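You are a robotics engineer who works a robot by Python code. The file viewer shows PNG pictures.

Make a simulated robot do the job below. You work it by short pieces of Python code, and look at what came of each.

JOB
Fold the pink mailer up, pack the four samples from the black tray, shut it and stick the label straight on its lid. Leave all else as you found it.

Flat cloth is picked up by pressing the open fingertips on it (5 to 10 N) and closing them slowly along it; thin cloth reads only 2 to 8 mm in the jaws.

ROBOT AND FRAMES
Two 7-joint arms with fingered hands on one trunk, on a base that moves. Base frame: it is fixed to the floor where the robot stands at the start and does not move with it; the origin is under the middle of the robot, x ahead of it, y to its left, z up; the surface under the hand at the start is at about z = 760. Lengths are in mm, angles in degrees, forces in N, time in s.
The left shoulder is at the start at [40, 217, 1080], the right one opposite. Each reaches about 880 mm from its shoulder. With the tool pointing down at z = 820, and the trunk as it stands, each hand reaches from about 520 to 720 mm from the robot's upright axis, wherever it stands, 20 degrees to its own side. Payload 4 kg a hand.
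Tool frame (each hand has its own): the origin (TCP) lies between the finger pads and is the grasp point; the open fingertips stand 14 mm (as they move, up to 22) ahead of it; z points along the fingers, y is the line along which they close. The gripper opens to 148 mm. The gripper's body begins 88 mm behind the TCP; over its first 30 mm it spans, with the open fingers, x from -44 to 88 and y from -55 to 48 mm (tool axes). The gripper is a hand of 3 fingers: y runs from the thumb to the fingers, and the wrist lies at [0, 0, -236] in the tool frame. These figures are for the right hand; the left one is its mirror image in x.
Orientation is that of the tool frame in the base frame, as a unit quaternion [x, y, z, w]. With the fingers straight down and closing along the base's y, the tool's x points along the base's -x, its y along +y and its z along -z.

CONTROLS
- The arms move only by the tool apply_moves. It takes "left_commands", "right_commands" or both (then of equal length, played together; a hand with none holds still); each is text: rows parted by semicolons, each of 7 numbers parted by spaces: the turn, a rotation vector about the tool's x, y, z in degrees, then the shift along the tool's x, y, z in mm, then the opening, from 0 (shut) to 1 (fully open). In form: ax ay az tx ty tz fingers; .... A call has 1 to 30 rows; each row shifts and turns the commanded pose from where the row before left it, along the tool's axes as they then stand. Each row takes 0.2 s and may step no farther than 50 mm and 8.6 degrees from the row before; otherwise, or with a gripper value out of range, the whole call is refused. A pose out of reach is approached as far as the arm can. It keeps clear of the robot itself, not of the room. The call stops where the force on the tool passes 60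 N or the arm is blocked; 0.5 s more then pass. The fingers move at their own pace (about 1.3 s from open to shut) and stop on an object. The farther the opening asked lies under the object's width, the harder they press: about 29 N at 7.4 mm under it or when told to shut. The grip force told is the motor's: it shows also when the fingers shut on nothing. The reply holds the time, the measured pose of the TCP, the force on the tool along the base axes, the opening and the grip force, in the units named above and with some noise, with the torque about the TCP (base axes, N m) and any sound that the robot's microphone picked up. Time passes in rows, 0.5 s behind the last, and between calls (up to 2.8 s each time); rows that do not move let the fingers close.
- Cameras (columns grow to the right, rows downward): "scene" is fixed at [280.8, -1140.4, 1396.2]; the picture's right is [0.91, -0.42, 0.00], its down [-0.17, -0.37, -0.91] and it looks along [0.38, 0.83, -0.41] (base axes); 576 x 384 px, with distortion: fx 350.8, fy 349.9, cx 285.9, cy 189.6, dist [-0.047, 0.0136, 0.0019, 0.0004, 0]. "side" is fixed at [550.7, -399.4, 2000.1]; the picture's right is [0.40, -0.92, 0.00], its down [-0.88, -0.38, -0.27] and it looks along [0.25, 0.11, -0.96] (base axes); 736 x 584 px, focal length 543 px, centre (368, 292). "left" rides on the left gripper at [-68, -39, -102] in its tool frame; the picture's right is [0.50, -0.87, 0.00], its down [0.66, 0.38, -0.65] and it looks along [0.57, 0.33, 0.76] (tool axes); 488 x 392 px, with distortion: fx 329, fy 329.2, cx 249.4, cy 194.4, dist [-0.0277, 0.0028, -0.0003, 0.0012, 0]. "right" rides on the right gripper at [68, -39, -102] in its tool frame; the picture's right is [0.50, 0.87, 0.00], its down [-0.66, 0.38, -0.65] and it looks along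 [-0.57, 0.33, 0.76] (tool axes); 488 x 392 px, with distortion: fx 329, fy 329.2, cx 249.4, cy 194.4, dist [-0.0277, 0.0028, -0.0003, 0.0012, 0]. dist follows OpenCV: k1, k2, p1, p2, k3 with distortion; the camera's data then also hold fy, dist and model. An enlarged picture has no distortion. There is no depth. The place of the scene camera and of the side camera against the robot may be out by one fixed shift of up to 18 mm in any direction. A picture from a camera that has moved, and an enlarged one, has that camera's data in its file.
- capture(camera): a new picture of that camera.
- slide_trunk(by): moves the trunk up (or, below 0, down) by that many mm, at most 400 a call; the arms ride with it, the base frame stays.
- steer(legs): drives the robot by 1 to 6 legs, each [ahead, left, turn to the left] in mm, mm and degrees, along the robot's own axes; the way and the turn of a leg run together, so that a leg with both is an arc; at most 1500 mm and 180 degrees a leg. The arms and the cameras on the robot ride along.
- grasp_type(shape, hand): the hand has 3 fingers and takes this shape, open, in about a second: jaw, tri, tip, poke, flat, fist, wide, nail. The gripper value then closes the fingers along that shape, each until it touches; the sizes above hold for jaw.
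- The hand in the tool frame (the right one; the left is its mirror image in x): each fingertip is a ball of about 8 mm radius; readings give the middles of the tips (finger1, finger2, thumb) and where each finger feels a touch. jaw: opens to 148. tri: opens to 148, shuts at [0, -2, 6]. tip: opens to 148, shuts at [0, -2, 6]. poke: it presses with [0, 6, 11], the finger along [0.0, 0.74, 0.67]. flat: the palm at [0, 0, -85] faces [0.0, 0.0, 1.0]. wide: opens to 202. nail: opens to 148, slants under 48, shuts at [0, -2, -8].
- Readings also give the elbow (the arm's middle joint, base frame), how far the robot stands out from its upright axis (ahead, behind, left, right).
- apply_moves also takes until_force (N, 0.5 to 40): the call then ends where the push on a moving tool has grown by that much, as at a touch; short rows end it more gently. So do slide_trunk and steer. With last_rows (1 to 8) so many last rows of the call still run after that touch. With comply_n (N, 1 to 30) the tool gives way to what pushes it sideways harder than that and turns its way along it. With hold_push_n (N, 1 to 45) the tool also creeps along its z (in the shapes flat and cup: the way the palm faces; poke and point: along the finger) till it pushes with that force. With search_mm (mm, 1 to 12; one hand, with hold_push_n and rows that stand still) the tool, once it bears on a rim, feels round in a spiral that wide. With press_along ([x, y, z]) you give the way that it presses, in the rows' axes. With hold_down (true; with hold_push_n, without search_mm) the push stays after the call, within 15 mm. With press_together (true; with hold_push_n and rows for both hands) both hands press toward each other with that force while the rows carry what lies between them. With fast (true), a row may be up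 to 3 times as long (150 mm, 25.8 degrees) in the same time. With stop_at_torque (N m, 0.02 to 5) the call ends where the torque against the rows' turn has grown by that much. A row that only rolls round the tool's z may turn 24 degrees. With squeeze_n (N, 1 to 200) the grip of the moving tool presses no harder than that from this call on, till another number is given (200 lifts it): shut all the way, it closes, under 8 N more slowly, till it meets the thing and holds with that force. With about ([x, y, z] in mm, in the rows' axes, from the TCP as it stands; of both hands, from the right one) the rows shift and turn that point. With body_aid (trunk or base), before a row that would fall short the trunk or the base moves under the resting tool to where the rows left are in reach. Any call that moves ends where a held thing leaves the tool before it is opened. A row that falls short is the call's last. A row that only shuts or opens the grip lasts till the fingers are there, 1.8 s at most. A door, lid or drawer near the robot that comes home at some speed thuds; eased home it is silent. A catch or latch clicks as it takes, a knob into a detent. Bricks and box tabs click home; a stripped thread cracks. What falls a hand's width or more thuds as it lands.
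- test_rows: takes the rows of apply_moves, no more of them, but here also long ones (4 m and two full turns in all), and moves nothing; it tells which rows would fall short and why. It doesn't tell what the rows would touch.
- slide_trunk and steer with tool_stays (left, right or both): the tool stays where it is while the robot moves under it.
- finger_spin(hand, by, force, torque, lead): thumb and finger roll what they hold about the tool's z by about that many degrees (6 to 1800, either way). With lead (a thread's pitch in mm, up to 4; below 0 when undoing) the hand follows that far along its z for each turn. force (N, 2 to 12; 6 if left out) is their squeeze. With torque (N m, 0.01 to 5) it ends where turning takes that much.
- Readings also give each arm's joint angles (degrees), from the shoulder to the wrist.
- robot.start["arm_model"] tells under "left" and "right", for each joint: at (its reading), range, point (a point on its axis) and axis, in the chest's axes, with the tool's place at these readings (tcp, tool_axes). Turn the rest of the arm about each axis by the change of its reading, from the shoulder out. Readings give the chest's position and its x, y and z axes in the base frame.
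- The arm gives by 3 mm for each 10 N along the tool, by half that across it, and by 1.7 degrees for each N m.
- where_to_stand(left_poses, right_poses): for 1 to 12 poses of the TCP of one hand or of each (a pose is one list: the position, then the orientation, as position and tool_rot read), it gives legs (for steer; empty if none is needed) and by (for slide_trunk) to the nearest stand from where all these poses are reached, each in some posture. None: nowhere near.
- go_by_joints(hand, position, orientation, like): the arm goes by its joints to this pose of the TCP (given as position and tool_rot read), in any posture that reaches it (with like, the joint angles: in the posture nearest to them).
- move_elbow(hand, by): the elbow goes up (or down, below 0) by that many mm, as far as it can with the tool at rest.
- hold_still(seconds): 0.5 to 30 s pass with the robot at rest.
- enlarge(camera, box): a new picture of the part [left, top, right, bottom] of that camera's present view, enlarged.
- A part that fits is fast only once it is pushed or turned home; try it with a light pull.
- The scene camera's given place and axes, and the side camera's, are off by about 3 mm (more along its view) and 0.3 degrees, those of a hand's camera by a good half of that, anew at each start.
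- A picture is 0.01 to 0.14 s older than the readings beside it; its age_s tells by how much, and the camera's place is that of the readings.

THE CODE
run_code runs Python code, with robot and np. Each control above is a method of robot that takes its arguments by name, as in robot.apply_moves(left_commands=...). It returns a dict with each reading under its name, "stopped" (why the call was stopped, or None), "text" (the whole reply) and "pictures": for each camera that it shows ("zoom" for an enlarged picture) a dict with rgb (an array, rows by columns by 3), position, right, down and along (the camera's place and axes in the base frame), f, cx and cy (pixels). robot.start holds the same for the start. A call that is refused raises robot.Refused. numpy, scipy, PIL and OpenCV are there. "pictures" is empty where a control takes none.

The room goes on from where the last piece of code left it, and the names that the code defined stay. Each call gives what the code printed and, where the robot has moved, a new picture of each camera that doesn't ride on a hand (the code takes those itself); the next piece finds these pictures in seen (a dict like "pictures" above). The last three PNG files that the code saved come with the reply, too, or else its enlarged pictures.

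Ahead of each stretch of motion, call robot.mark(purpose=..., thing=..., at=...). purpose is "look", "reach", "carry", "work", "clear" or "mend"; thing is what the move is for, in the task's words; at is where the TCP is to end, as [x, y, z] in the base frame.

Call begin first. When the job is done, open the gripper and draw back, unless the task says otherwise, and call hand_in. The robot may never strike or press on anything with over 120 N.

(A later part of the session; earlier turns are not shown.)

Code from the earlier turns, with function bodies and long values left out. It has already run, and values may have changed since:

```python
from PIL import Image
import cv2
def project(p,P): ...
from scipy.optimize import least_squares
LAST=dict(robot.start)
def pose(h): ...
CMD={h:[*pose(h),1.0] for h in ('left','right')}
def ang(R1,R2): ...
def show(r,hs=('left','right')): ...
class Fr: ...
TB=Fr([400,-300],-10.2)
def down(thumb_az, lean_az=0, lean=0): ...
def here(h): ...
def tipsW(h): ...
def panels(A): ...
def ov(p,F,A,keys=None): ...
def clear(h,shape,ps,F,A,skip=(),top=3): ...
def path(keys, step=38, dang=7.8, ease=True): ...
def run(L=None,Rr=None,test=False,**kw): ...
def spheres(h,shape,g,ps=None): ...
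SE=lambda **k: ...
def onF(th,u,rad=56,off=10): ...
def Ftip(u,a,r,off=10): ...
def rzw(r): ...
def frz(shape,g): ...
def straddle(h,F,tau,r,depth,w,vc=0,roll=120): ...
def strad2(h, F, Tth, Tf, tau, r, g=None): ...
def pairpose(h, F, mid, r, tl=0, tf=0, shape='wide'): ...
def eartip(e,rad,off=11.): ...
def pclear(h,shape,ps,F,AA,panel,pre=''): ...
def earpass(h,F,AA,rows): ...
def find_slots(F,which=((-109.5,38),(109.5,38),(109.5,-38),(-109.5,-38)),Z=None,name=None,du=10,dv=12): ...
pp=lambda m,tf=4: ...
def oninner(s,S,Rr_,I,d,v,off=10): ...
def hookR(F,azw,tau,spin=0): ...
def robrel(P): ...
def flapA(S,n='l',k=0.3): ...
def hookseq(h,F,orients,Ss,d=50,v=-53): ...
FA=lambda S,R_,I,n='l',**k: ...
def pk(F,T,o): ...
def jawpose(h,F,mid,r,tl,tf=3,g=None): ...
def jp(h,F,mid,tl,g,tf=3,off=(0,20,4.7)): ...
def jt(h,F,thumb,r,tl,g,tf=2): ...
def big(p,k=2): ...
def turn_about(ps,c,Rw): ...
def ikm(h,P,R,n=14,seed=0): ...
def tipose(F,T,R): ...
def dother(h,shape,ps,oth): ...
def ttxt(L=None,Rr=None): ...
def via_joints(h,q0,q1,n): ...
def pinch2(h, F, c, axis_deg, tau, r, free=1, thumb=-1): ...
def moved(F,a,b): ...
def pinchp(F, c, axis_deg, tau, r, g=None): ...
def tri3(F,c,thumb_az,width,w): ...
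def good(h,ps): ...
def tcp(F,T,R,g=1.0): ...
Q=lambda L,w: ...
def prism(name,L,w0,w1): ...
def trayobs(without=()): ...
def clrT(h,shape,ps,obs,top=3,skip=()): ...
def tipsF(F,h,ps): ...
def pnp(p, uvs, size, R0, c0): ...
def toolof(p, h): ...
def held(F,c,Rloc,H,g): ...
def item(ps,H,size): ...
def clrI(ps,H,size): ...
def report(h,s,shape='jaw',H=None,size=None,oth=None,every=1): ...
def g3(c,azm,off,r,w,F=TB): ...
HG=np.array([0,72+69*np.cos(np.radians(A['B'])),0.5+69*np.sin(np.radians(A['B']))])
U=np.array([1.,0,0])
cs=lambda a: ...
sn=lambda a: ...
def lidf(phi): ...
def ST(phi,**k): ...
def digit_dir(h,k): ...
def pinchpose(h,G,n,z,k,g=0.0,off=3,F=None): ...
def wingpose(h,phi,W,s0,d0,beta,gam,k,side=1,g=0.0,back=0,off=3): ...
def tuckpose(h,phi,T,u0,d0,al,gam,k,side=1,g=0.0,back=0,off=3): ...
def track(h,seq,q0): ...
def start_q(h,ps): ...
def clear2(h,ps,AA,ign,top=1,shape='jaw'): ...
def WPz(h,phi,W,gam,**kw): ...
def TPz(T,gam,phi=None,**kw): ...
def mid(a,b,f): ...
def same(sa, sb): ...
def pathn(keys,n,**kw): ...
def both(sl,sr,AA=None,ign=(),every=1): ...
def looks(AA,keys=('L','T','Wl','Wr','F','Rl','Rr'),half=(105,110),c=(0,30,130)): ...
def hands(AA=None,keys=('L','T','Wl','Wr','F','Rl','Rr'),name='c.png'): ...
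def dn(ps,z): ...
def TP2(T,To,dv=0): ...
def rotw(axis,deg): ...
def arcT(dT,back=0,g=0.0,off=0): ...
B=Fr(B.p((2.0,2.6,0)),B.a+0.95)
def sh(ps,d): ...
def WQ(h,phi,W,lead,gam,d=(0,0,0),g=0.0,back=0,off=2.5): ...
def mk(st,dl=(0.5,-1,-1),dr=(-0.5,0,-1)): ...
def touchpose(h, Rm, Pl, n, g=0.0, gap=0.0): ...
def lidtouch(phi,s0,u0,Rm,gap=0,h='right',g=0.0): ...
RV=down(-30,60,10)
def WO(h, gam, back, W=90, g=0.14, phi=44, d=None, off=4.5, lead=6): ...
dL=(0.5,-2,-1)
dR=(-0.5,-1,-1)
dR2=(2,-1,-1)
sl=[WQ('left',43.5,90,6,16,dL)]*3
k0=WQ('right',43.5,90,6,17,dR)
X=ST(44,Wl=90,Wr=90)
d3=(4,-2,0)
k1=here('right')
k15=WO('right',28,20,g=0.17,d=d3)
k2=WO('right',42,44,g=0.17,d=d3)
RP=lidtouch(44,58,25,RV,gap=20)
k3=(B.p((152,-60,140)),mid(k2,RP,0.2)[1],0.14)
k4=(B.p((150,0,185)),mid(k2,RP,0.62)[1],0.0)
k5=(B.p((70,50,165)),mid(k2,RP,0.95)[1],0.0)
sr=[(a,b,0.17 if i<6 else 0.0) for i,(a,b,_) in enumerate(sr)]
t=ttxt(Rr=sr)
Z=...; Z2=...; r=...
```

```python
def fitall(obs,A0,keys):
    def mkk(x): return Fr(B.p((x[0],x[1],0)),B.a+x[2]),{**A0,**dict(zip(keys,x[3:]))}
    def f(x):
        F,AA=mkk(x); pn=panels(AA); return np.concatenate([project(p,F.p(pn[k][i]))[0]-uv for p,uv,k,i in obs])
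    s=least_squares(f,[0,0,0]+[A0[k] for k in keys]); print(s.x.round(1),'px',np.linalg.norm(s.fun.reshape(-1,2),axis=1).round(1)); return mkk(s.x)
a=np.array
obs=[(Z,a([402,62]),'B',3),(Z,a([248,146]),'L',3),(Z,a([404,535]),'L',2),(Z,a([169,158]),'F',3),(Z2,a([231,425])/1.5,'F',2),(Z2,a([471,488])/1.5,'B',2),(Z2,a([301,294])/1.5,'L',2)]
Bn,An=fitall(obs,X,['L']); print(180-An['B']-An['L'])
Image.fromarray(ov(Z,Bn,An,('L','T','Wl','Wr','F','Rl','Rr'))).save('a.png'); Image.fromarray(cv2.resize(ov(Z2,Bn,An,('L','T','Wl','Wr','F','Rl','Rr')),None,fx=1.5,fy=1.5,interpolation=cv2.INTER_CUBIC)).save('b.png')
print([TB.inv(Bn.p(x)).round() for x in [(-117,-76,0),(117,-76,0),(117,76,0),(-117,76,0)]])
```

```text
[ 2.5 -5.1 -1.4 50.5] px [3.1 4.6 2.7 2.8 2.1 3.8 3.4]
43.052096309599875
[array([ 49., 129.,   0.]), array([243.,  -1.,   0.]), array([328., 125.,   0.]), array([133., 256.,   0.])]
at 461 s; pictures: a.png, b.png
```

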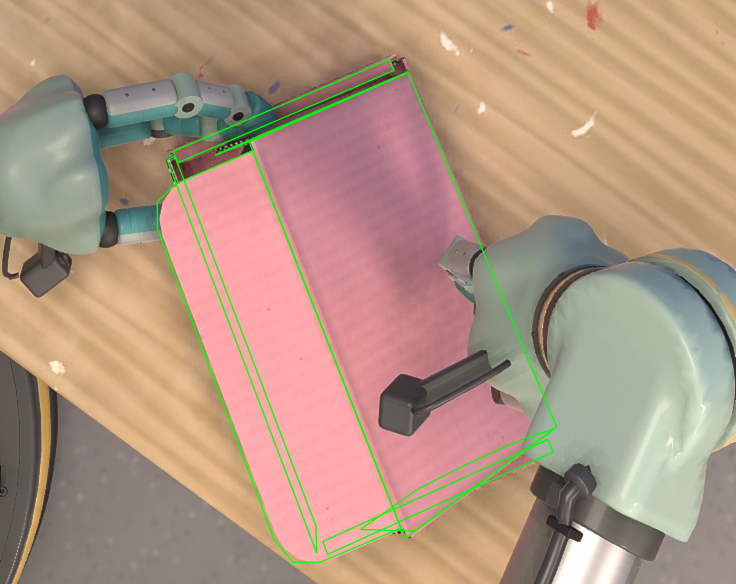

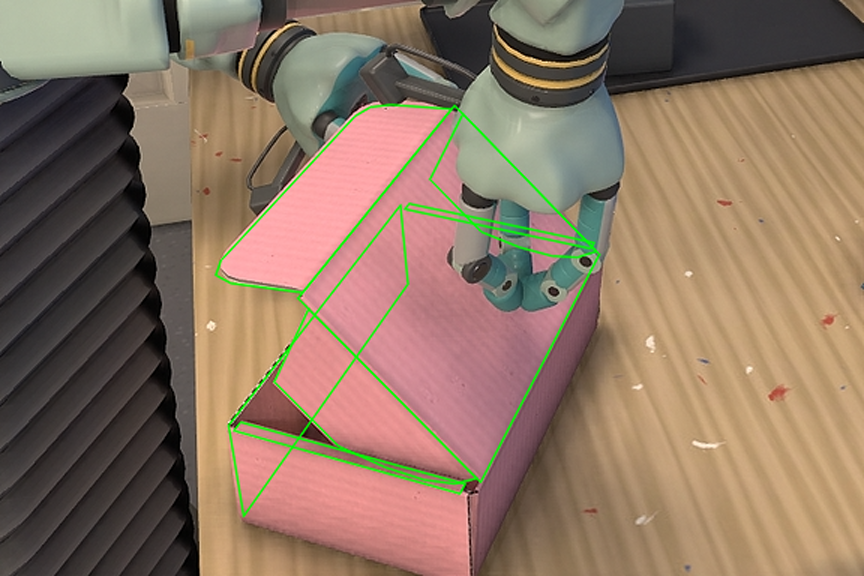

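```python
B=Bn; A={**An,'T':48,'L':180-An['B']-44}
def aim(h,yaw,el,roll):
    # tool pointing toward +v, yawed toward the middle, pitched down; roll 0 = thumb up
    sg=1 if h=='left' else -1; z=np.array([sg*sn(yaw)*cs(el),cs(yaw)*cs(el),-sn(el)]); up=np.array([0,0,1.]); up=up-z*(up@z); up/=np.linalg.norm(up); y=-up
    return rotw(z,roll)@np.array([np.cross(y,z),y,z]).T
def tucktouch(phi,T,d0,u0,Rm,gap=0):
    es,ed=lidf(phi); t=es*cs(T)+ed*sn(T); nt=-es*sn(T)+ed*cs(T); return touchpose('left',Rm,HG+u0*U+140*es+d0*t,-nt,-0.03,gap)
Rl=B.M.T@CMD['left'][1]; 
for ro in range(-180,180,30): print(ro,round(ang(aim('left',40,35,ro),Rl)),end=' | ')
print()
stp=[(42,48,44,0),(39,65,42,0.3),(36,85,39,0.6),(32,106,36,0.9),(21,106,35,1)]
q0=np.array(LAST['left_joint angles'],float)
for yaw in (25,35,45):
  for e0,e1 in ((55,25),(55,35),(65,40)):
    for ro in (-120,-90,-60,-30,0):
        seq=[tucktouch(ph,T,d0,-10,aim('left',yaw,e0+(e1-e0)*f,ro)) for ph,T,d0,f in stp]
        q=start_q('left',seq[0]); 
        if q is None: continue
        Qs,e,m=track('left',seq,q)
        cl=[[x for x in clear('left','jaw',ps,B,ST(ph,T=T,Wl=89,Wr=89),top=40) if not(x[2]=='T' and x[1].endswith('0.0'))][0] for ps,(ph,T,d0,f) in zip(seq,stp)]
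        if e<2 and min(cl)[0]>0: print(yaw,e0,e1,ro,'m',round(m),'elb',Qs[:,3].max().round(),cl[0],cl[-1],Qs[0].round()[4:],Qs[-1].round()[4:])
```

```text
-180 34 | -150 39 | -120 60 | -90 86 | -60 114 | -30 142 | 0 171 | 30 160 | 60 132 | 90 103 | 120 76 | 150 51 | 
25 55 25 -120 m 40 elb 137.0 (4.3, 'th0.5', 'T') (1.7, 'th0.5', 'F') [  98. -110.   55.] [  36. -111.   62.]
25 55 25 -90 m 41 elb 137.0 (3.5, 'f10.5', 'T') (1.6, 'f10.0', 'F') [  98. -111.   25.] [  36. -111.   31.]
25 55 25 0 m 40 elb 137.0 (4.3, 'f10.5', 'T') (1.7, 'f10.5', 'F') [ 100. -116.  -64.] [  35. -111.  -64.]
25 65 40 -90 m 38 elb 133.0 (5.1, 'f10.5', 'T') (0.4, 'f10.0', 'F') [ 110. -107.   18.] [  61. -110.   31.]
35 55 25 -120 m 44 elb 137.0 (4.1, 'th0.5', 'T') (1.8, 'th0.5', 'F') [  97. -104.   39.] [ 30. -90.  35.]
35 55 25 -90 m 44 elb 137.0 (3.5, 'f10.5', 'T') (1.5, 'f10.0', 'F') [  97. -105.    8.] [ 30. -91.   4.]
35 55 25 0 m 42 elb 137.0 (4.1, 'f10.5', 'T') (1.8, 'f10.5', 'F') [  99. -111.  -80.] [ 31. -90. -92.]
35 55 35 -120 m 44 elb 135.0 (4.1, 'th0.5', 'T') (2.2, 'f20.5', 'T') [  97. -104.   39.] [ 49. -97.  37.]
35 55 35 -90 m 44 elb 135.0 (3.5, 'f10.5', 'T') (1.0, 'th0.5', 'T') [  97. -105.    8.] [ 50. -98.   6.]
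35 55 35 0 m 42 elb 135.0 (4.1, 'f10.5', 'T') (2.2, 'th0.5', 'T') [  99. -111.  -80.] [  51. -100.  -89.]
35 65 40 -120 m 41 elb 133.0 (5.4, 'th0.5', 'T') (1.4, 'f20.5', 'T') [ 109. -102.   34.] [ 57. -97.  40.]
35 65 40 -90 m 41 elb 133.0 (5.1, 'f10.5', 'T') (0.6, 'th0.5', 'T') [ 109. -104.    5.] [ 58. -99.   9.]
35 65 40 0 m 40 elb 133.0 (5.4, 'f10.5', 'T') (1.4, 'th0.5', 'T') [ 111. -114.  -83.] [  60. -105.  -88.]
45 55 25 -120 m 46 elb 135.0 (4.0, 'th0.5', 'T') (1.1, 'th0.5', 'T') [ 97. -98.  23.] [ 35. -73.  11.]
45 55 25 0 m 45 elb 135.0 (4.0, 'f10.5', 'T') (1.1, 'f10.5', 'T') [  99. -107.  -96.] [  40.  -77. -118.]
45 55 35 -120 m 46 elb 133.0 (4.0, 'th0.5', 'T') (1.0, 'th0.5', 'T') [ 97. -98.  23.] [ 52. -83.  14.]
45 55 35 0 m 45 elb 133.0 (4.0, 'f10.5', 'T') (1.0, 'f10.5', 'T') [  99. -107.  -96.] [  55.  -89. -112.]
45 65 40 -120 m 43 elb 131.0 (5.2, 'th0.5', 'T') (0.9, 'th0.5', 'T') [109. -99.  20.] [ 59. -86.  18.]
45 65 40 0 m 41 elb 131.0 (5.2, 'f10.5', 'T') (0.9, 'f10.5', 'T') [ 112. -112.  -96.] [  64.  -96. -110.]
at 461 s; pictures: none, as the robot has not moved
```

```python
sr=[lidtouch(44,58,15,RV,gap=gp) for gp in (12,5,1,-2,-4)]
robot.mark(purpose='work',thing="mailer's lid",at=[float(x) for x in sr[-1][0]])
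r=run(Rr=sr,until_force=3); show(r); print('F in B',[(B.M.T@np.array(r[h+'_ft_force'])).round(1) for h in ('left','right')])
es,ed=lidf(44); print([((B.inv(x)-HG)@es,(B.inv(x)-HG)@ed) for x in tipsW('right')])
X=ST(44,Wl=90,Wr=90); Z,Z2=looks(X,c=(0,0,100))
```

```text
stopped: stopped in row 5 (right hand): the force on the tool changed by as much as was asked; the commanded pose now lies on the row's line, as far along as the tool got t 463.6
left P [549.9, -409.7, 872.4] F [0.3, -0.7, 1.5] T [0.05, -0.07, 0.08] w 1.4 g 22.1 q [74.0, 32.0, -108.0, 136.0, 24.0, -115.0, 116.0]
right P [512.1, -548.6, 883.2] F [0.7, 0.0, 0.8] T [-0.02, 0.01, 0.0] w 0.0 g 29.1 q [99.0, 12.0, -102.0, 59.0, 146.0, -107.0, 21.0]
   left_touch : [[-4.7, 3.2, 6.3], None, None]
   right joints allow a turn about the tool's z of : [160.0, -230.0]
   stopped in row 5 (right hand) : the force on the tool changed by as much as was asked; the commanded pose now lies on the row's line, as far along as the tool got
F in B [array([0.3, 0.7, 1.5]), array([-0.5,  0.5,  0.8])]
[(np.float64(60.12796333318933), np.float64(-8.540057304657239)), (np.float64(51.868095080509896), np.float64(-12.931900965515167)), (np.float64(59.36974604988468), np.float64(-9.149892527371053))]
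at 464 s; pictures: scene, side, a.png, b.png
```

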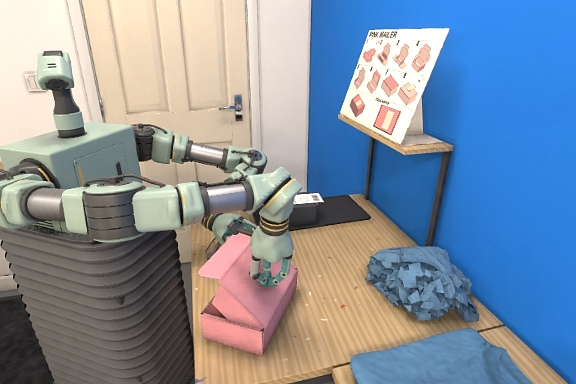

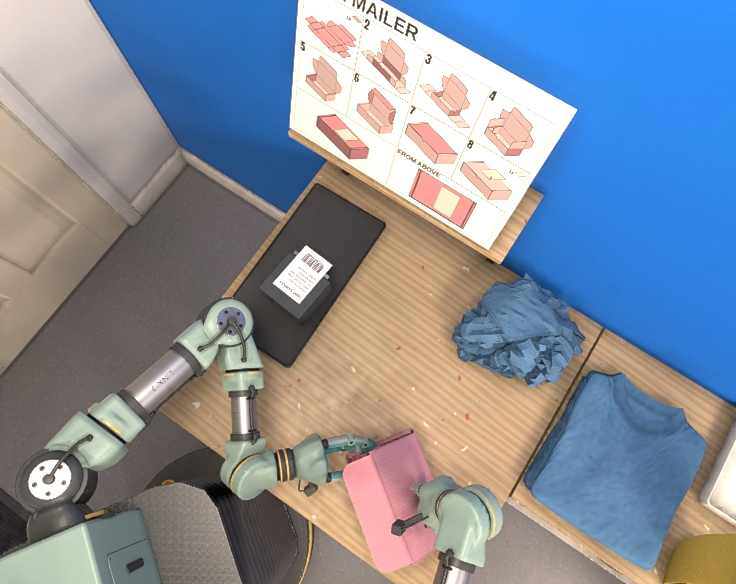

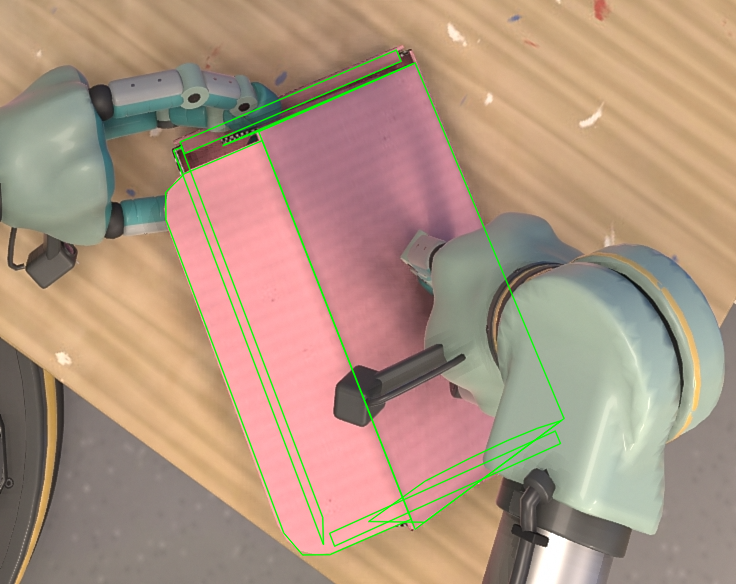

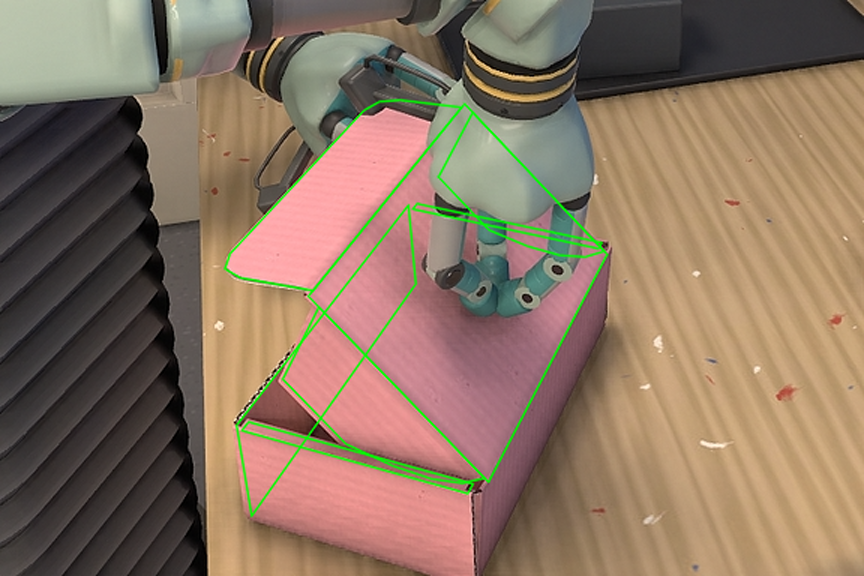

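```python
nom=WQ('left',43.5,90,6,16); dl=B.M.T@(CMD['left'][0]-nom[0]); print(dl.round(1),ang(nom[1],CMD['left'][1]))
d1=dl+[-2.5,0,0]; d2=dl+[-4,0,1]
k1=WO('left',18,0,g=0.17,d=d1,phi=43.5); k15=WO('left',28,20,g=0.17,d=d2,phi=43.5); k2=WO('left',40,44,g=0.17,d=d2,phi=43.5)
AIM=lambda f:aim('left',30,55-25*f,-120)
LP=tucktouch(43,48,44,-12,AIM(0),gap=14); LP=(LP[0],LP[1],0.0)
k3=(B.p((-148,-70,138)),mid(k2,LP,0.25)[1],0.14); k4=(B.p((-135,-82,190)),mid(k2,LP,0.6)[1],0.0); k5=(B.p((-70,-80,205)),mid(k2,LP,0.9)[1],0.0)
sl=[k1,k1]+path([k1,k15,k2,k3,k4,k5,LP],step=30,dang=7.8); sl=[(a_,b_,0.17 if i<7 else 0.0) for i,(a_,b_,_) in enumerate(sl)]
X=ST(43.5,Wl=89,Wr=89); both(sl,None,X); print(ttxt(L=sl))
```

```text
[-1.4  0.5 -1. ] 1.3716930372874838
0 [-115.  -25.  110.] [  78   34 -112  136   19 -106  115] 0 [(1.7, 'f10.0', 'Wl')] | [ 15.  43. 122.] [  99   12 -102   59  146 -107   20] 0 [(-2.7, 'th0.0', 'L')] 88.9
1 [-115.  -25.  110.] [  78   34 -112  136   19 -106  115] 0 [(1.7, 'f10.0', 'Wl')] | [ 15.  43. 122.] [  99   12 -102   59  146 -107   20] 0 [(-2.7, 'th0.0', 'L')] 88.9
2 [-116.  -39.  115.] [  82   39 -118  138    8  -94  113] 0 [(0.7, 'f10.0', 'Wl')] | [ 15.  43. 122.] [  99   12 -102   59  146 -107   20] 0 [(-2.7, 'th0.0', 'L')] 96.1
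3 [-115.  -53.  119.] [  85   43 -123  139   -4  -82  113] 0 [(3.1, 'th0.0', 'Wl')] | [ 15.  43. 122.] [  99   12 -102   59  146 -107   20] 0 [(-2.7, 'th0.0', 'L')] 104.9
4 [-116.  -65.  123.] [  87   47 -127  139  -16  -70  114] 0 [(7.9, 'th0.0', 'Wl')] | [ 15.  43. 122.] [  99   12 -102   59  146 -107   20] 0 [(-2.7, 'th0.0', 'L')] 115.3
5 [-134.  -69.  129.] [  97   50 -132  141  -11  -63  107] 0 [(22.4, 'f10.5', 'T')] | [ 15.  43. 122.] [  99   12 -102   59  146 -107   20] 0 [(-2.7, 'th0.0', 'L')] 129.3
6 [-148.  -70.  138.] [ 107   50 -137  142   -4  -56  100] 0 [(27.6, 'f10.5', 'T')] | [ 15.  43. 122.] [  99   12 -102   59  146 -107   20] 0 [(-2.7, 'th0.0', 'L')] 137.9
7 [-146.  -72.  156.] [ 118   46 -141  142    7  -51   95] 9 [(26.9, 'f10.0', 'T')] | [ 15.  43. 122.] [  99   12 -102   59  146 -107   20] 0 [(-2.7, 'th0.0', 'L')] 137.5
8 [-140.  -77.  178.] [ 129   41 -145  142   17  -46   90] 14 [(24.0, 'f10.0', 'T')] | [ 15.  43. 122.] [  99   12 -102   59  146 -107   20] 0 [(-2.7, 'th0.0', 'L')] 136.1
9 [-133.  -83.  192.] [ 136   35 -145  142   29  -41   82] 7 [(27.2, 'f10.0', 'T')] | [ 15.  43. 122.] [  99   12 -102   59  146 -107   20] 0 [(-2.7, 'th0.0', 'L')] 135.6
10 [-110.  -84.  200.] [ 142   25 -145  140   37  -36   78] 0 [(23.4, 'f10.0', 'T')] | [ 15.  43. 122.] [  99   12 -102   59  146 -107   20] 0 [(-2.7, 'th0.0', 'L')] 117.3
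11 [-82. -81. 204.] [ 146   15 -145  135   45  -29   73] 0 [(24.4, 'th0.0', 'T')] | [ 15.  43. 122.] [  99   12 -102   59  146 -107   20] 0 [(-2.7, 'th0.0', 'L')] 88.6
12 [-53. -78. 204.] [ 148    6 -145  130   52  -23   69] 0 [(23.8, 'th0.0', 'T')] | [ 15.  43. 122.] [  99   12 -102   59  146 -107   20] 0 [(-2.7, 'th0.0', 'L')] 60.5
13 [-26. -75. 197.] [ 149   -2 -145  126   56  -19   66] 0 [(16.9, 'th0.0', 'T')] | [ 15.  43. 122.] [  99   12 -102   59  146 -107   20] 0 [(-2.7, 'th0.0', 'L')] 34.1
14 [-13. -73. 192.] [ 149   -5 -145  124   60  -17   64] 1 [(11.7, 'th0.0', 'T')] | [ 15.  43. 122.] [  99   12 -102   59  146 -107   20] 0 [(-2.7, 'th0.0', 'L')] 22.7
OK
at 464 s; pictures: scene, side
```

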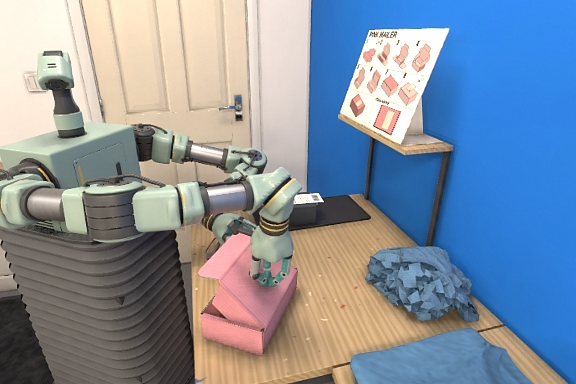

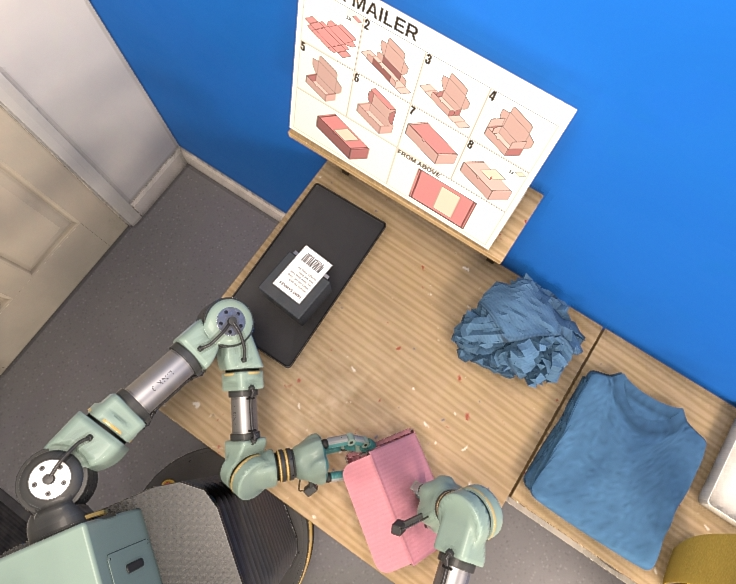

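```python
LP=tucktouch(43,48,44,-14,AIM(0),gap=12); LP=(LP[0],LP[1],0.0)
def aimto(R0,yaw,el):
    # least turn from R0 (base axes) to the new pointing direction
    z=B.d((sn(yaw)*cs(el),cs(yaw)*cs(el),-sn(el))); a_=np.cross(R0[:,2],z); return rotw(a_,np.degrees(np.arcsin(np.linalg.norm(a_))))@R0
k3=(B.p((-152,-58,142)),aimto(mid(k2,LP,0.25)[1],45,28),0.14); k4=(B.p((-138,-62,190)),aimto(mid(k2,LP,0.6)[1],42,46),0.0); k5=(B.p((-75,-72,203)),aimto(mid(k2,LP,0.9)[1],34,54),0.0)
sl=[k1,k1]+path([k1,k15,k2,k3,k4,k5,LP],step=30,dang=7.8); sl=[(a_,b_,0.17 if i<7 else 0.0) for i,(a_,b_,_) in enumerate(sl)]
both(sl,None,X,every=2); print(ttxt(L=sl))
stp=[(43,48,44,0),(42,56,43,0.12),(40.5,65,42,0.27),(39,75,40,0.42),(37.5,85,38,0.58),(36,94,36,0.74),(34.5,102,34,0.88),(33,108,33,1),(28,108,32,1),(22,108,32,1)]
pl_=[tucktouch(ph,T,d0,-14,AIM(f)) for ph,T,d0,f in stp]; pl_=[(a_,b_,0.0) for a_,b_,_ in pl_]; pr_=[lidtouch(ph,60,15,RV,gap=-2.5) for ph,T,d0,f in stp]
for a_,b_,x in zip(pl_,pr_,stp): print(x,B.inv(a_[0]).round(),B.inv(b_[0]).round(),dother('left','jaw',a_,spheres('right','jaw',0,b_)),clear2('left',a_,ST(x[0],T=x[1],Wl=89,Wr=89),('T',)))
print(ttxt(L=sl+pl_,Rr=[here('right')]*len(sl)+pr_))
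```

```text
0 [-115.  -25.  110.] [  78   34 -112  136   19 -106  115] 0 [(1.7, 'f10.0', 'Wl')] | [ 15.  43. 122.] [  99   12 -102   59  146 -107   20] 0 [(-2.7, 'th0.0', 'L')] 88.9
2 [-116.  -38.  115.] [  82   39 -118  138    8  -94  113] 0 [(0.7, 'f10.0', 'Wl')] | [ 15.  43. 122.] [  99   12 -102   59  146 -107   20] 0 [(-2.7, 'th0.0', 'L')] 96.1
4 [-116.  -65.  123.] [  87   47 -127  139  -16  -70  114] 0 [(7.6, 'th0.0', 'Wl')] | [ 15.  43. 122.] [  99   12 -102   59  146 -107   20] 0 [(-2.7, 'th0.0', 'L')] 115.1
6 [-144.  -61.  134.] [ 108   50 -137  138   -7  -47  103] 0 [(24.3, 'f10.5', 'T')] | [ 15.  43. 122.] [  99   12 -102   59  146 -107   20] 0 [(-2.7, 'th0.0', 'L')] 130.3
8 [-150.  -59.  158.] [ 127   44 -145  136   13  -32   86] 0 [(29.3, 'f10.5', 'T')] | [ 15.  43. 122.] [  99   12 -102   59  146 -107   20] 0 [(-2.7, 'th0.0', 'L')] 132.8
10 [-137.  -62.  191.] [ 139   33 -145  133   51  -26   56] 0 [(26.3, 'f10.0', 'T')] | [ 15.  43. 122.] [  99   12 -102   59  146 -107   20] 0 [(-2.7, 'th0.0', 'L')] 124.9
12 [-84. -71. 203.] [ 146   14 -145  130   63  -23   53] 0 [(21.9, 'th0.0', 'T')] | [ 15.  43. 122.] [  99   12 -102   59  146 -107   20] 0 [(-2.7, 'th0.0', 'L')] 85.5
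14 [-28. -73. 195.] [ 146    2 -142  126   68  -24   55] 0 [(14.7, 'th0.0', 'T')] | [ 15.  43. 122.] [  99   12 -102   59  146 -107   20] 0 [(-2.7, 'th0.0', 'L')] 34.3
15 [-15. -73. 190.] [ 145   -1 -141  124   69  -24   55] 0 [(9.7, 'th0.0', 'T')] | [ 15.  43. 122.] [  99   12 -102   59  146 -107   20] 0 [(-2.7, 'th0.0', 'L')] 23.6
OK
(43, 48, 44, 0) [-15. -72. 178.] [ 15.  43. 121.] 22.9 [(26.7, 'th2.0', 'T')]
(42, 56, 43, 0.12) [-15. -73. 169.] [ 15.  42. 121.] 27.5 [(26.9, 'f20.0', 'L')]
(40.5, 65, 42, 0.27) [-11. -77. 158.] [ 15.  41. 120.] 33.0 [(27.3, 'f20.0', 'L')]
(39, 75, 40, 0.42) [-11. -75. 148.] [ 15.  40. 119.] 38.2 [(24.1, 'f20.5', 'L')]
(37.5, 85, 38, 0.58) [-11. -73. 139.] [ 15.  38. 118.] 43.3 [(20.0, 'f20.5', 'L')]
(36, 94, 36, 0.74) [-11. -70. 132.] [ 15.  37. 116.] 47.7 [(16.2, 'f20.5', 'L')]
(34.5, 102, 34, 0.88) [-15. -68. 123.] [ 15.  36. 115.] 56.0 [(15.2, 'f20.5', 'L')]
(33, 108, 33, 1) [-15. -66. 118.] [ 15.  35. 114.] 59.5 [(12.9, 'f20.5', 'L')]
(28, 108, 32, 1) [-15. -69. 107.] [ 15.  32. 110.] 64.2 [(10.5, 'f21.0', 'L')]
(22, 108, 32, 1) [-15. -72.  92.] [ 15.  29. 105.] 68.9 [(6.5, 'f10.0', 'F')]
OK
at 464 s; pictures: scene, side
```

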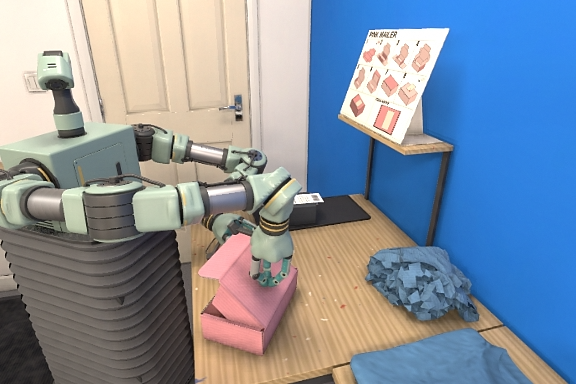

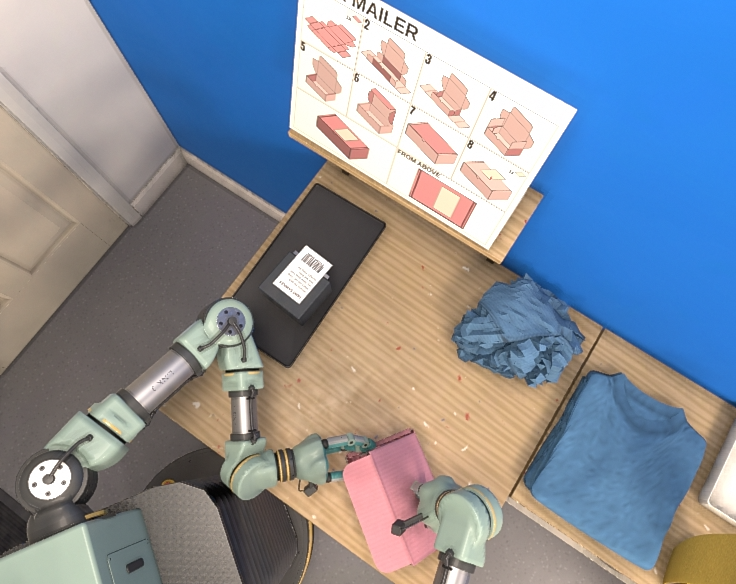

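```python
robot.mark(purpose='reach',thing="mailer's tuck flap",at=[float(x) for x in pl_[0][0]])
r=run(L=sl,squeeze_n=200); show(r); print('F in B',[(B.M.T@np.array(r[h+'_ft_force'])).round(1) for h in ('left','right')])
print(LAST['left_fingertips'],B.inv(CMD['left'][0]).round(1),B.inv(pose('left')[0]).round(1))
Z,Z2=looks(X,c=(0,0,100)); PH=hands(X)
```

```text
stopped: None t 467.5
left P [449.4, -446.3, 951.6] F [0.0, 0.2, 0.5] T [0.02, 0.0, -0.01] w 0.0 g 29.0 q [136.0, 9.0, -129.0, 125.0, 81.0, -44.0, 47.0]
right P [511.9, -550.0, 882.8] F [0.5, -0.1, 1.2] T [-0.01, 0.02, -0.01] w 0.0 g 29.1 q [99.0, 12.0, -102.0, 59.0, 146.0, -107.0, 21.0]
   left joints allow a turn about the tool's z of : [240.0, -120.0]
F in B [array([-0.1, -0.1,  0.5]), array([-0.3,  0.4,  1.2])]
[[-5.2, 2.7, 5.2], [4.4, 2.9, 5.7], [-0.6, -5.4, 5.4]] [-14.5 -72.8 189.7] [-14.4 -73.1 190.6]
at 467 s; pictures: scene, side, a.png, b.png, c.png
```

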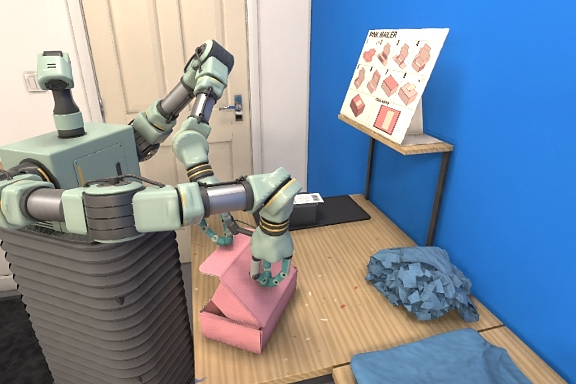

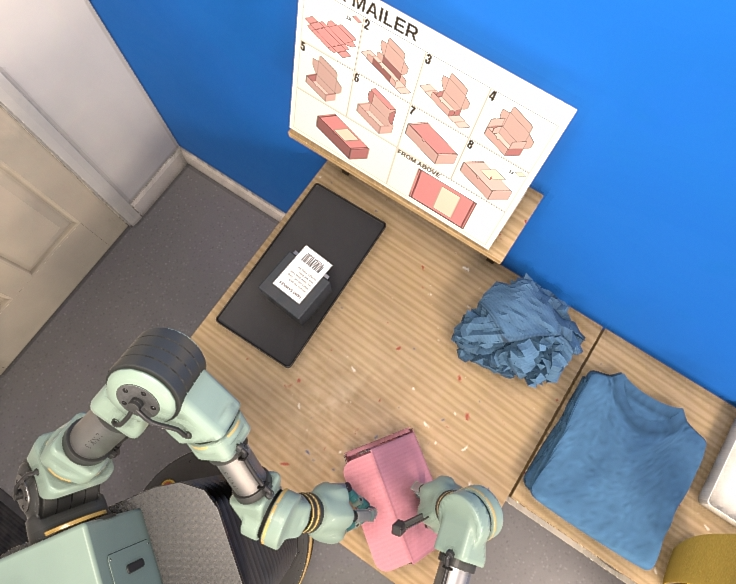

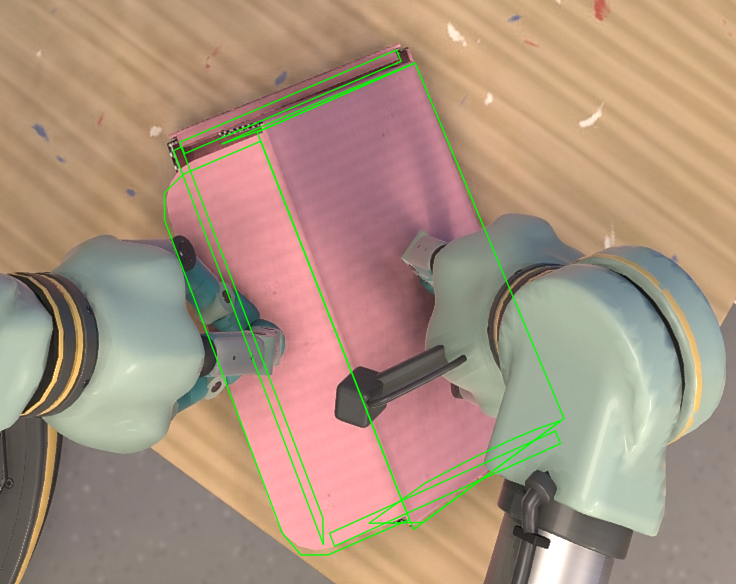

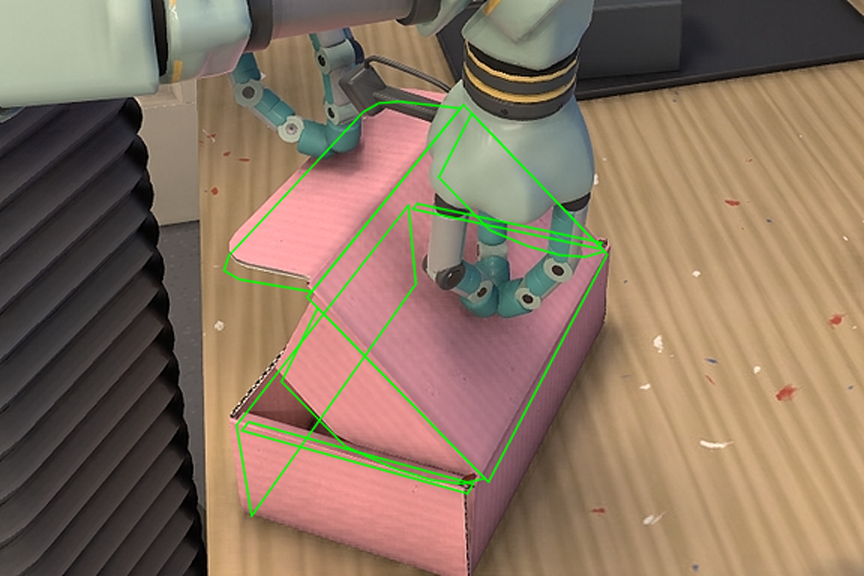

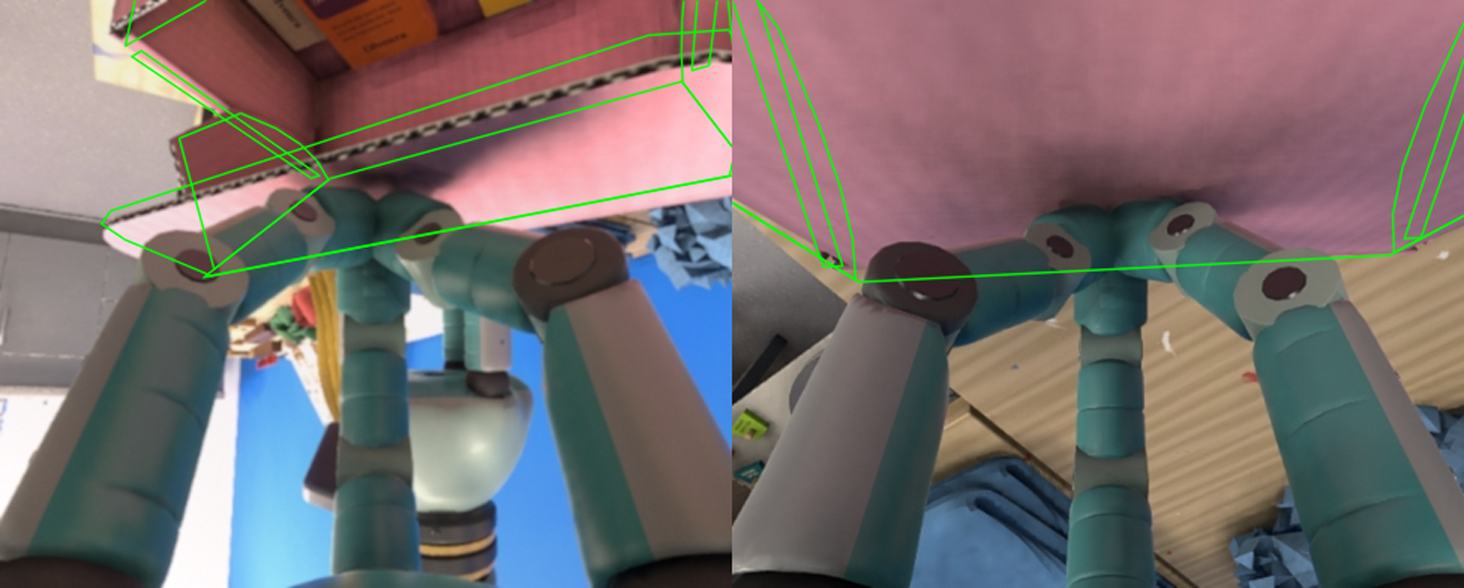

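```python
obs=[(Z,a([405,47]),'B',3),(Z,a([262,129]),'L',3),(Z,a([414,524]),'L',2),(Z,a([171,143]),'F',3),(Z2,a([233,417])/1.5,'F',2),(Z2,a([470,485])/1.5,'B',2),(Z2,a([309,281])/1.5,'L',2),(PH[0],a([113,36])/1.5,'F',2)]
Bn,An=fitall(obs,X,['L']); print(180-An['B']-An['L'])
Image.fromarray(ov(Z,Bn,An,('L','T','Wl','Wr','F','Rl','Rr'))).save('a.png'); Image.fromarray(cv2.resize(ov(Z2,Bn,An,('L','T','Wl','Wr','F','Rl','Rr')),None,fx=1.5,fy=1.5,interpolation=cv2.INTER_CUBIC)).save('b.png')
print([TB.inv(Bn.p(x)).round() for x in [(-117,-76,0),(117,-76,0),(117,76,0),(-117,76,0)]])
es,ed=lidf(180-An['B']-An['L']); print([np.round(((Bn.inv(x)-HG)@es,(Bn.inv(x)-HG)@ed,Bn.inv(x)[0]),1) for x in tipsW('right')])
```

```text
[-2.3 -3.8 -1.  46.5] px [2.4 5.1 2.  3.8 1.7 2.9 2.3 3.7]
47.08430173221349
[array([ 45., 130.,   0.]), array([236.,  -4.,   0.]), array([323., 120.,   0.]), array([132., 255.,   0.])]
[array([56.9, -8.6, 12.8]), array([ 48.9, -13.5,  17.5]), array([56.1, -9.3, 21.5])]
at 467 s; pictures: a.png, b.png
```

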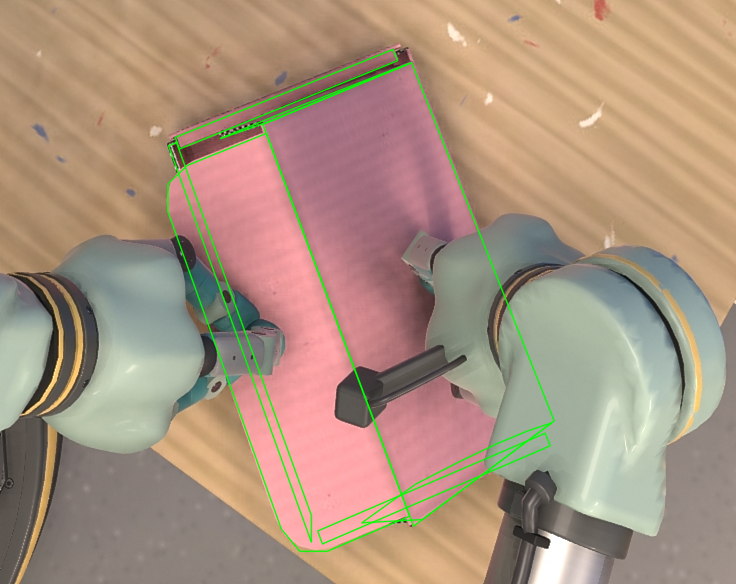

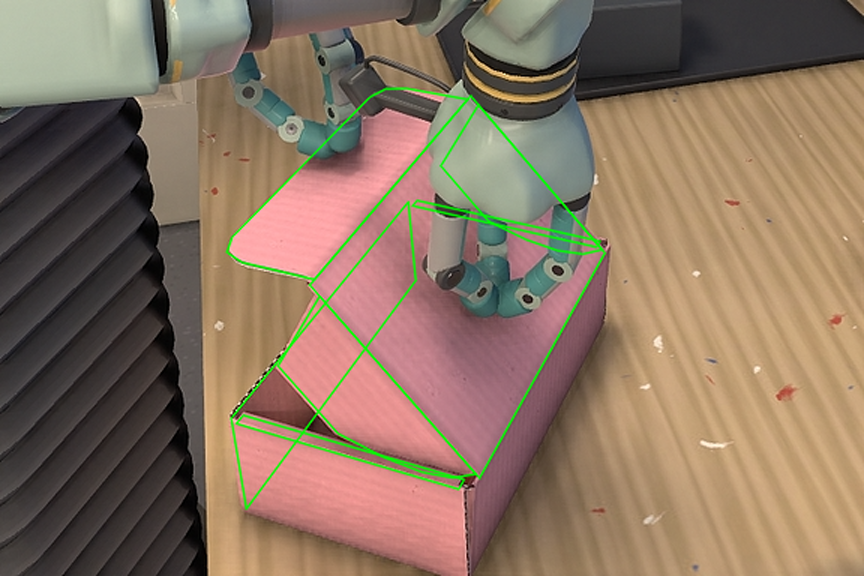

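```python
B=Bn; A={**An,'T':48,'Wl':88,'Wr':88}
def touch2(h,Rm,Pl,n,gap=0.0):
    T=np.array([Rm@np.array(t) for t in LAST[h+'_fingertips']]); d=T@n; w=np.exp(-(d-d.min())/2.5); c=(T*w[:,None]).sum(0)/w.sum(); c=c+n*(d.min()-c@n)
    return (B.p(Pl+n*(10+gap)-c),B.R(Rm),0.0)
def tuck2(phi,T,d0,u0,Rm,gap=0):
    es,ed=lidf(phi); t=es*cs(T)+ed*sn(T); nt=-es*sn(T)+ed*cs(T); return touch2('left',Rm,HG+u0*U+140*es+d0*t,-nt,gap)
RVn=B.M.T@CMD['right'][1]
def lid2(phi,s0,u0,gap=0):
    es,ed=lidf(phi); return touch2('right',RVn,HG+u0*U+s0*es,-ed,gap)
print(B.inv(lid2(47.1,56,17.3,-1.3)[0]).round(1),B.inv(CMD['right'][0]).round(1))
stp=[(47,48,45,0),(46,56,44,0.12),(44.5,65,43,0.27),(42.5,75,41,0.42),(40,85,39,0.58),(37.5,94,37,0.74),(35,102,35,0.88),(33,108,34,1)]
pl_=[tuck2(ph,T,d0,-8,AIM(f)) for ph,T,d0,f in stp]; pr_=[lid2(ph,55.5,17.3,-1.3-1.5*min(1,i/2)) for i,(ph,T,d0,f) in enumerate(stp)]
for a_,b_,x in zip(pl_,pr_,stp): print(x,B.inv(a_[0]).round(),B.inv(b_[0]).round(1),dother('left','jaw',a_,spheres('right','jaw',0,b_)),clear2('left',a_,ST(x[0],T=x[1],Wl=89,Wr=89),('T',)))
t=ttxt(L=pl_,Rr=pr_); print(t,B.inv(CMD['left'][0]).round())
if t=='OK' and np.linalg.norm(pr_[0][0]-CMD['right'][0])<2.5:
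    robot.mark(purpose='work',thing="mailer's tuck flap and lid",at=[float(x) for x in pl_[-1][0]])
    r=run(L=pl_,Rr=pr_); show(r); print('F in B',[(B.M.T@np.array(r[h+'_ft_force'])).round(1) for h in ('left','right')])
    X=ST(33,T=108); Z,Z2=looks(X,c=(0,0,90),half=(105,90)); PH=hands(X)
```

```text
[ 18.6  48.1 121.9] [ 16.8  47.2 122.2]
(47, 48, 45, 0) [ -9. -65. 187.] [ 18.6  48.4 121.5] 20.9 [(25.1, 'th2.0', 'T')]
(46, 56, 44, 0.12) [ -8. -68. 179.] [ 18.6  47.  120.4] 24.2 [(25.8, 'th2.0', 'T')]
(44.5, 65, 43, 0.27) [ -8. -70. 168.] [ 18.6  45.2 119.1] 29.1 [(26.0, 'th2.0', 'T')]
(42.5, 75, 41, 0.42) [ -8. -71. 156.] [ 18.6  43.6 117.9] 34.7 [(25.1, 'f20.0', 'L')]
(40, 85, 39, 0.58) [ -8. -70. 144.] [ 18.5  41.7 116.3] 41.1 [(21.3, 'f20.5', 'L')]
(37.5, 94, 37, 0.74) [ -8. -69. 134.] [ 18.5  39.7 114.7] 47.2 [(17.7, 'f20.5', 'L')]
(35, 102, 35, 0.88) [ -9. -67. 125.] [ 18.4  37.9 112.9] 52.4 [(14.4, 'f20.5', 'L')]
(33, 108, 34, 1) [ -9. -65. 118.] [ 18.4  36.4 111.5] 57.0 [(12.3, 'f20.5', 'L')]
OK [-11. -69. 190.]
stopped: None t 469.6
left P [447.8, -448.4, 880.6] F [-2.8, 5.3, 2.1] T [-0.01, -0.01, -0.01] w 0.0 g 28.9 q [107.0, 14.0, -128.0, 138.0, 37.0, -88.0, 88.0]
right P [504.3, -544.4, 874.3] F [2.2, -1.6, 1.8] T [0.0, -0.03, -0.01] w 0.0 g 28.8 q [99.0, 13.0, -102.0, 63.0, 144.0, -105.0, 22.0]
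   left joints allow a turn about the tool's z of : [280.0, -170.0]
   right joints allow a turn about the tool's z of : [170.0, -230.0]
F in B [array([-1.7, -5.7,  2.1]), array([-0.4,  2.7,  1.8])]
at 470 s; pictures: scene, side, a.png, b.png, c.png
```

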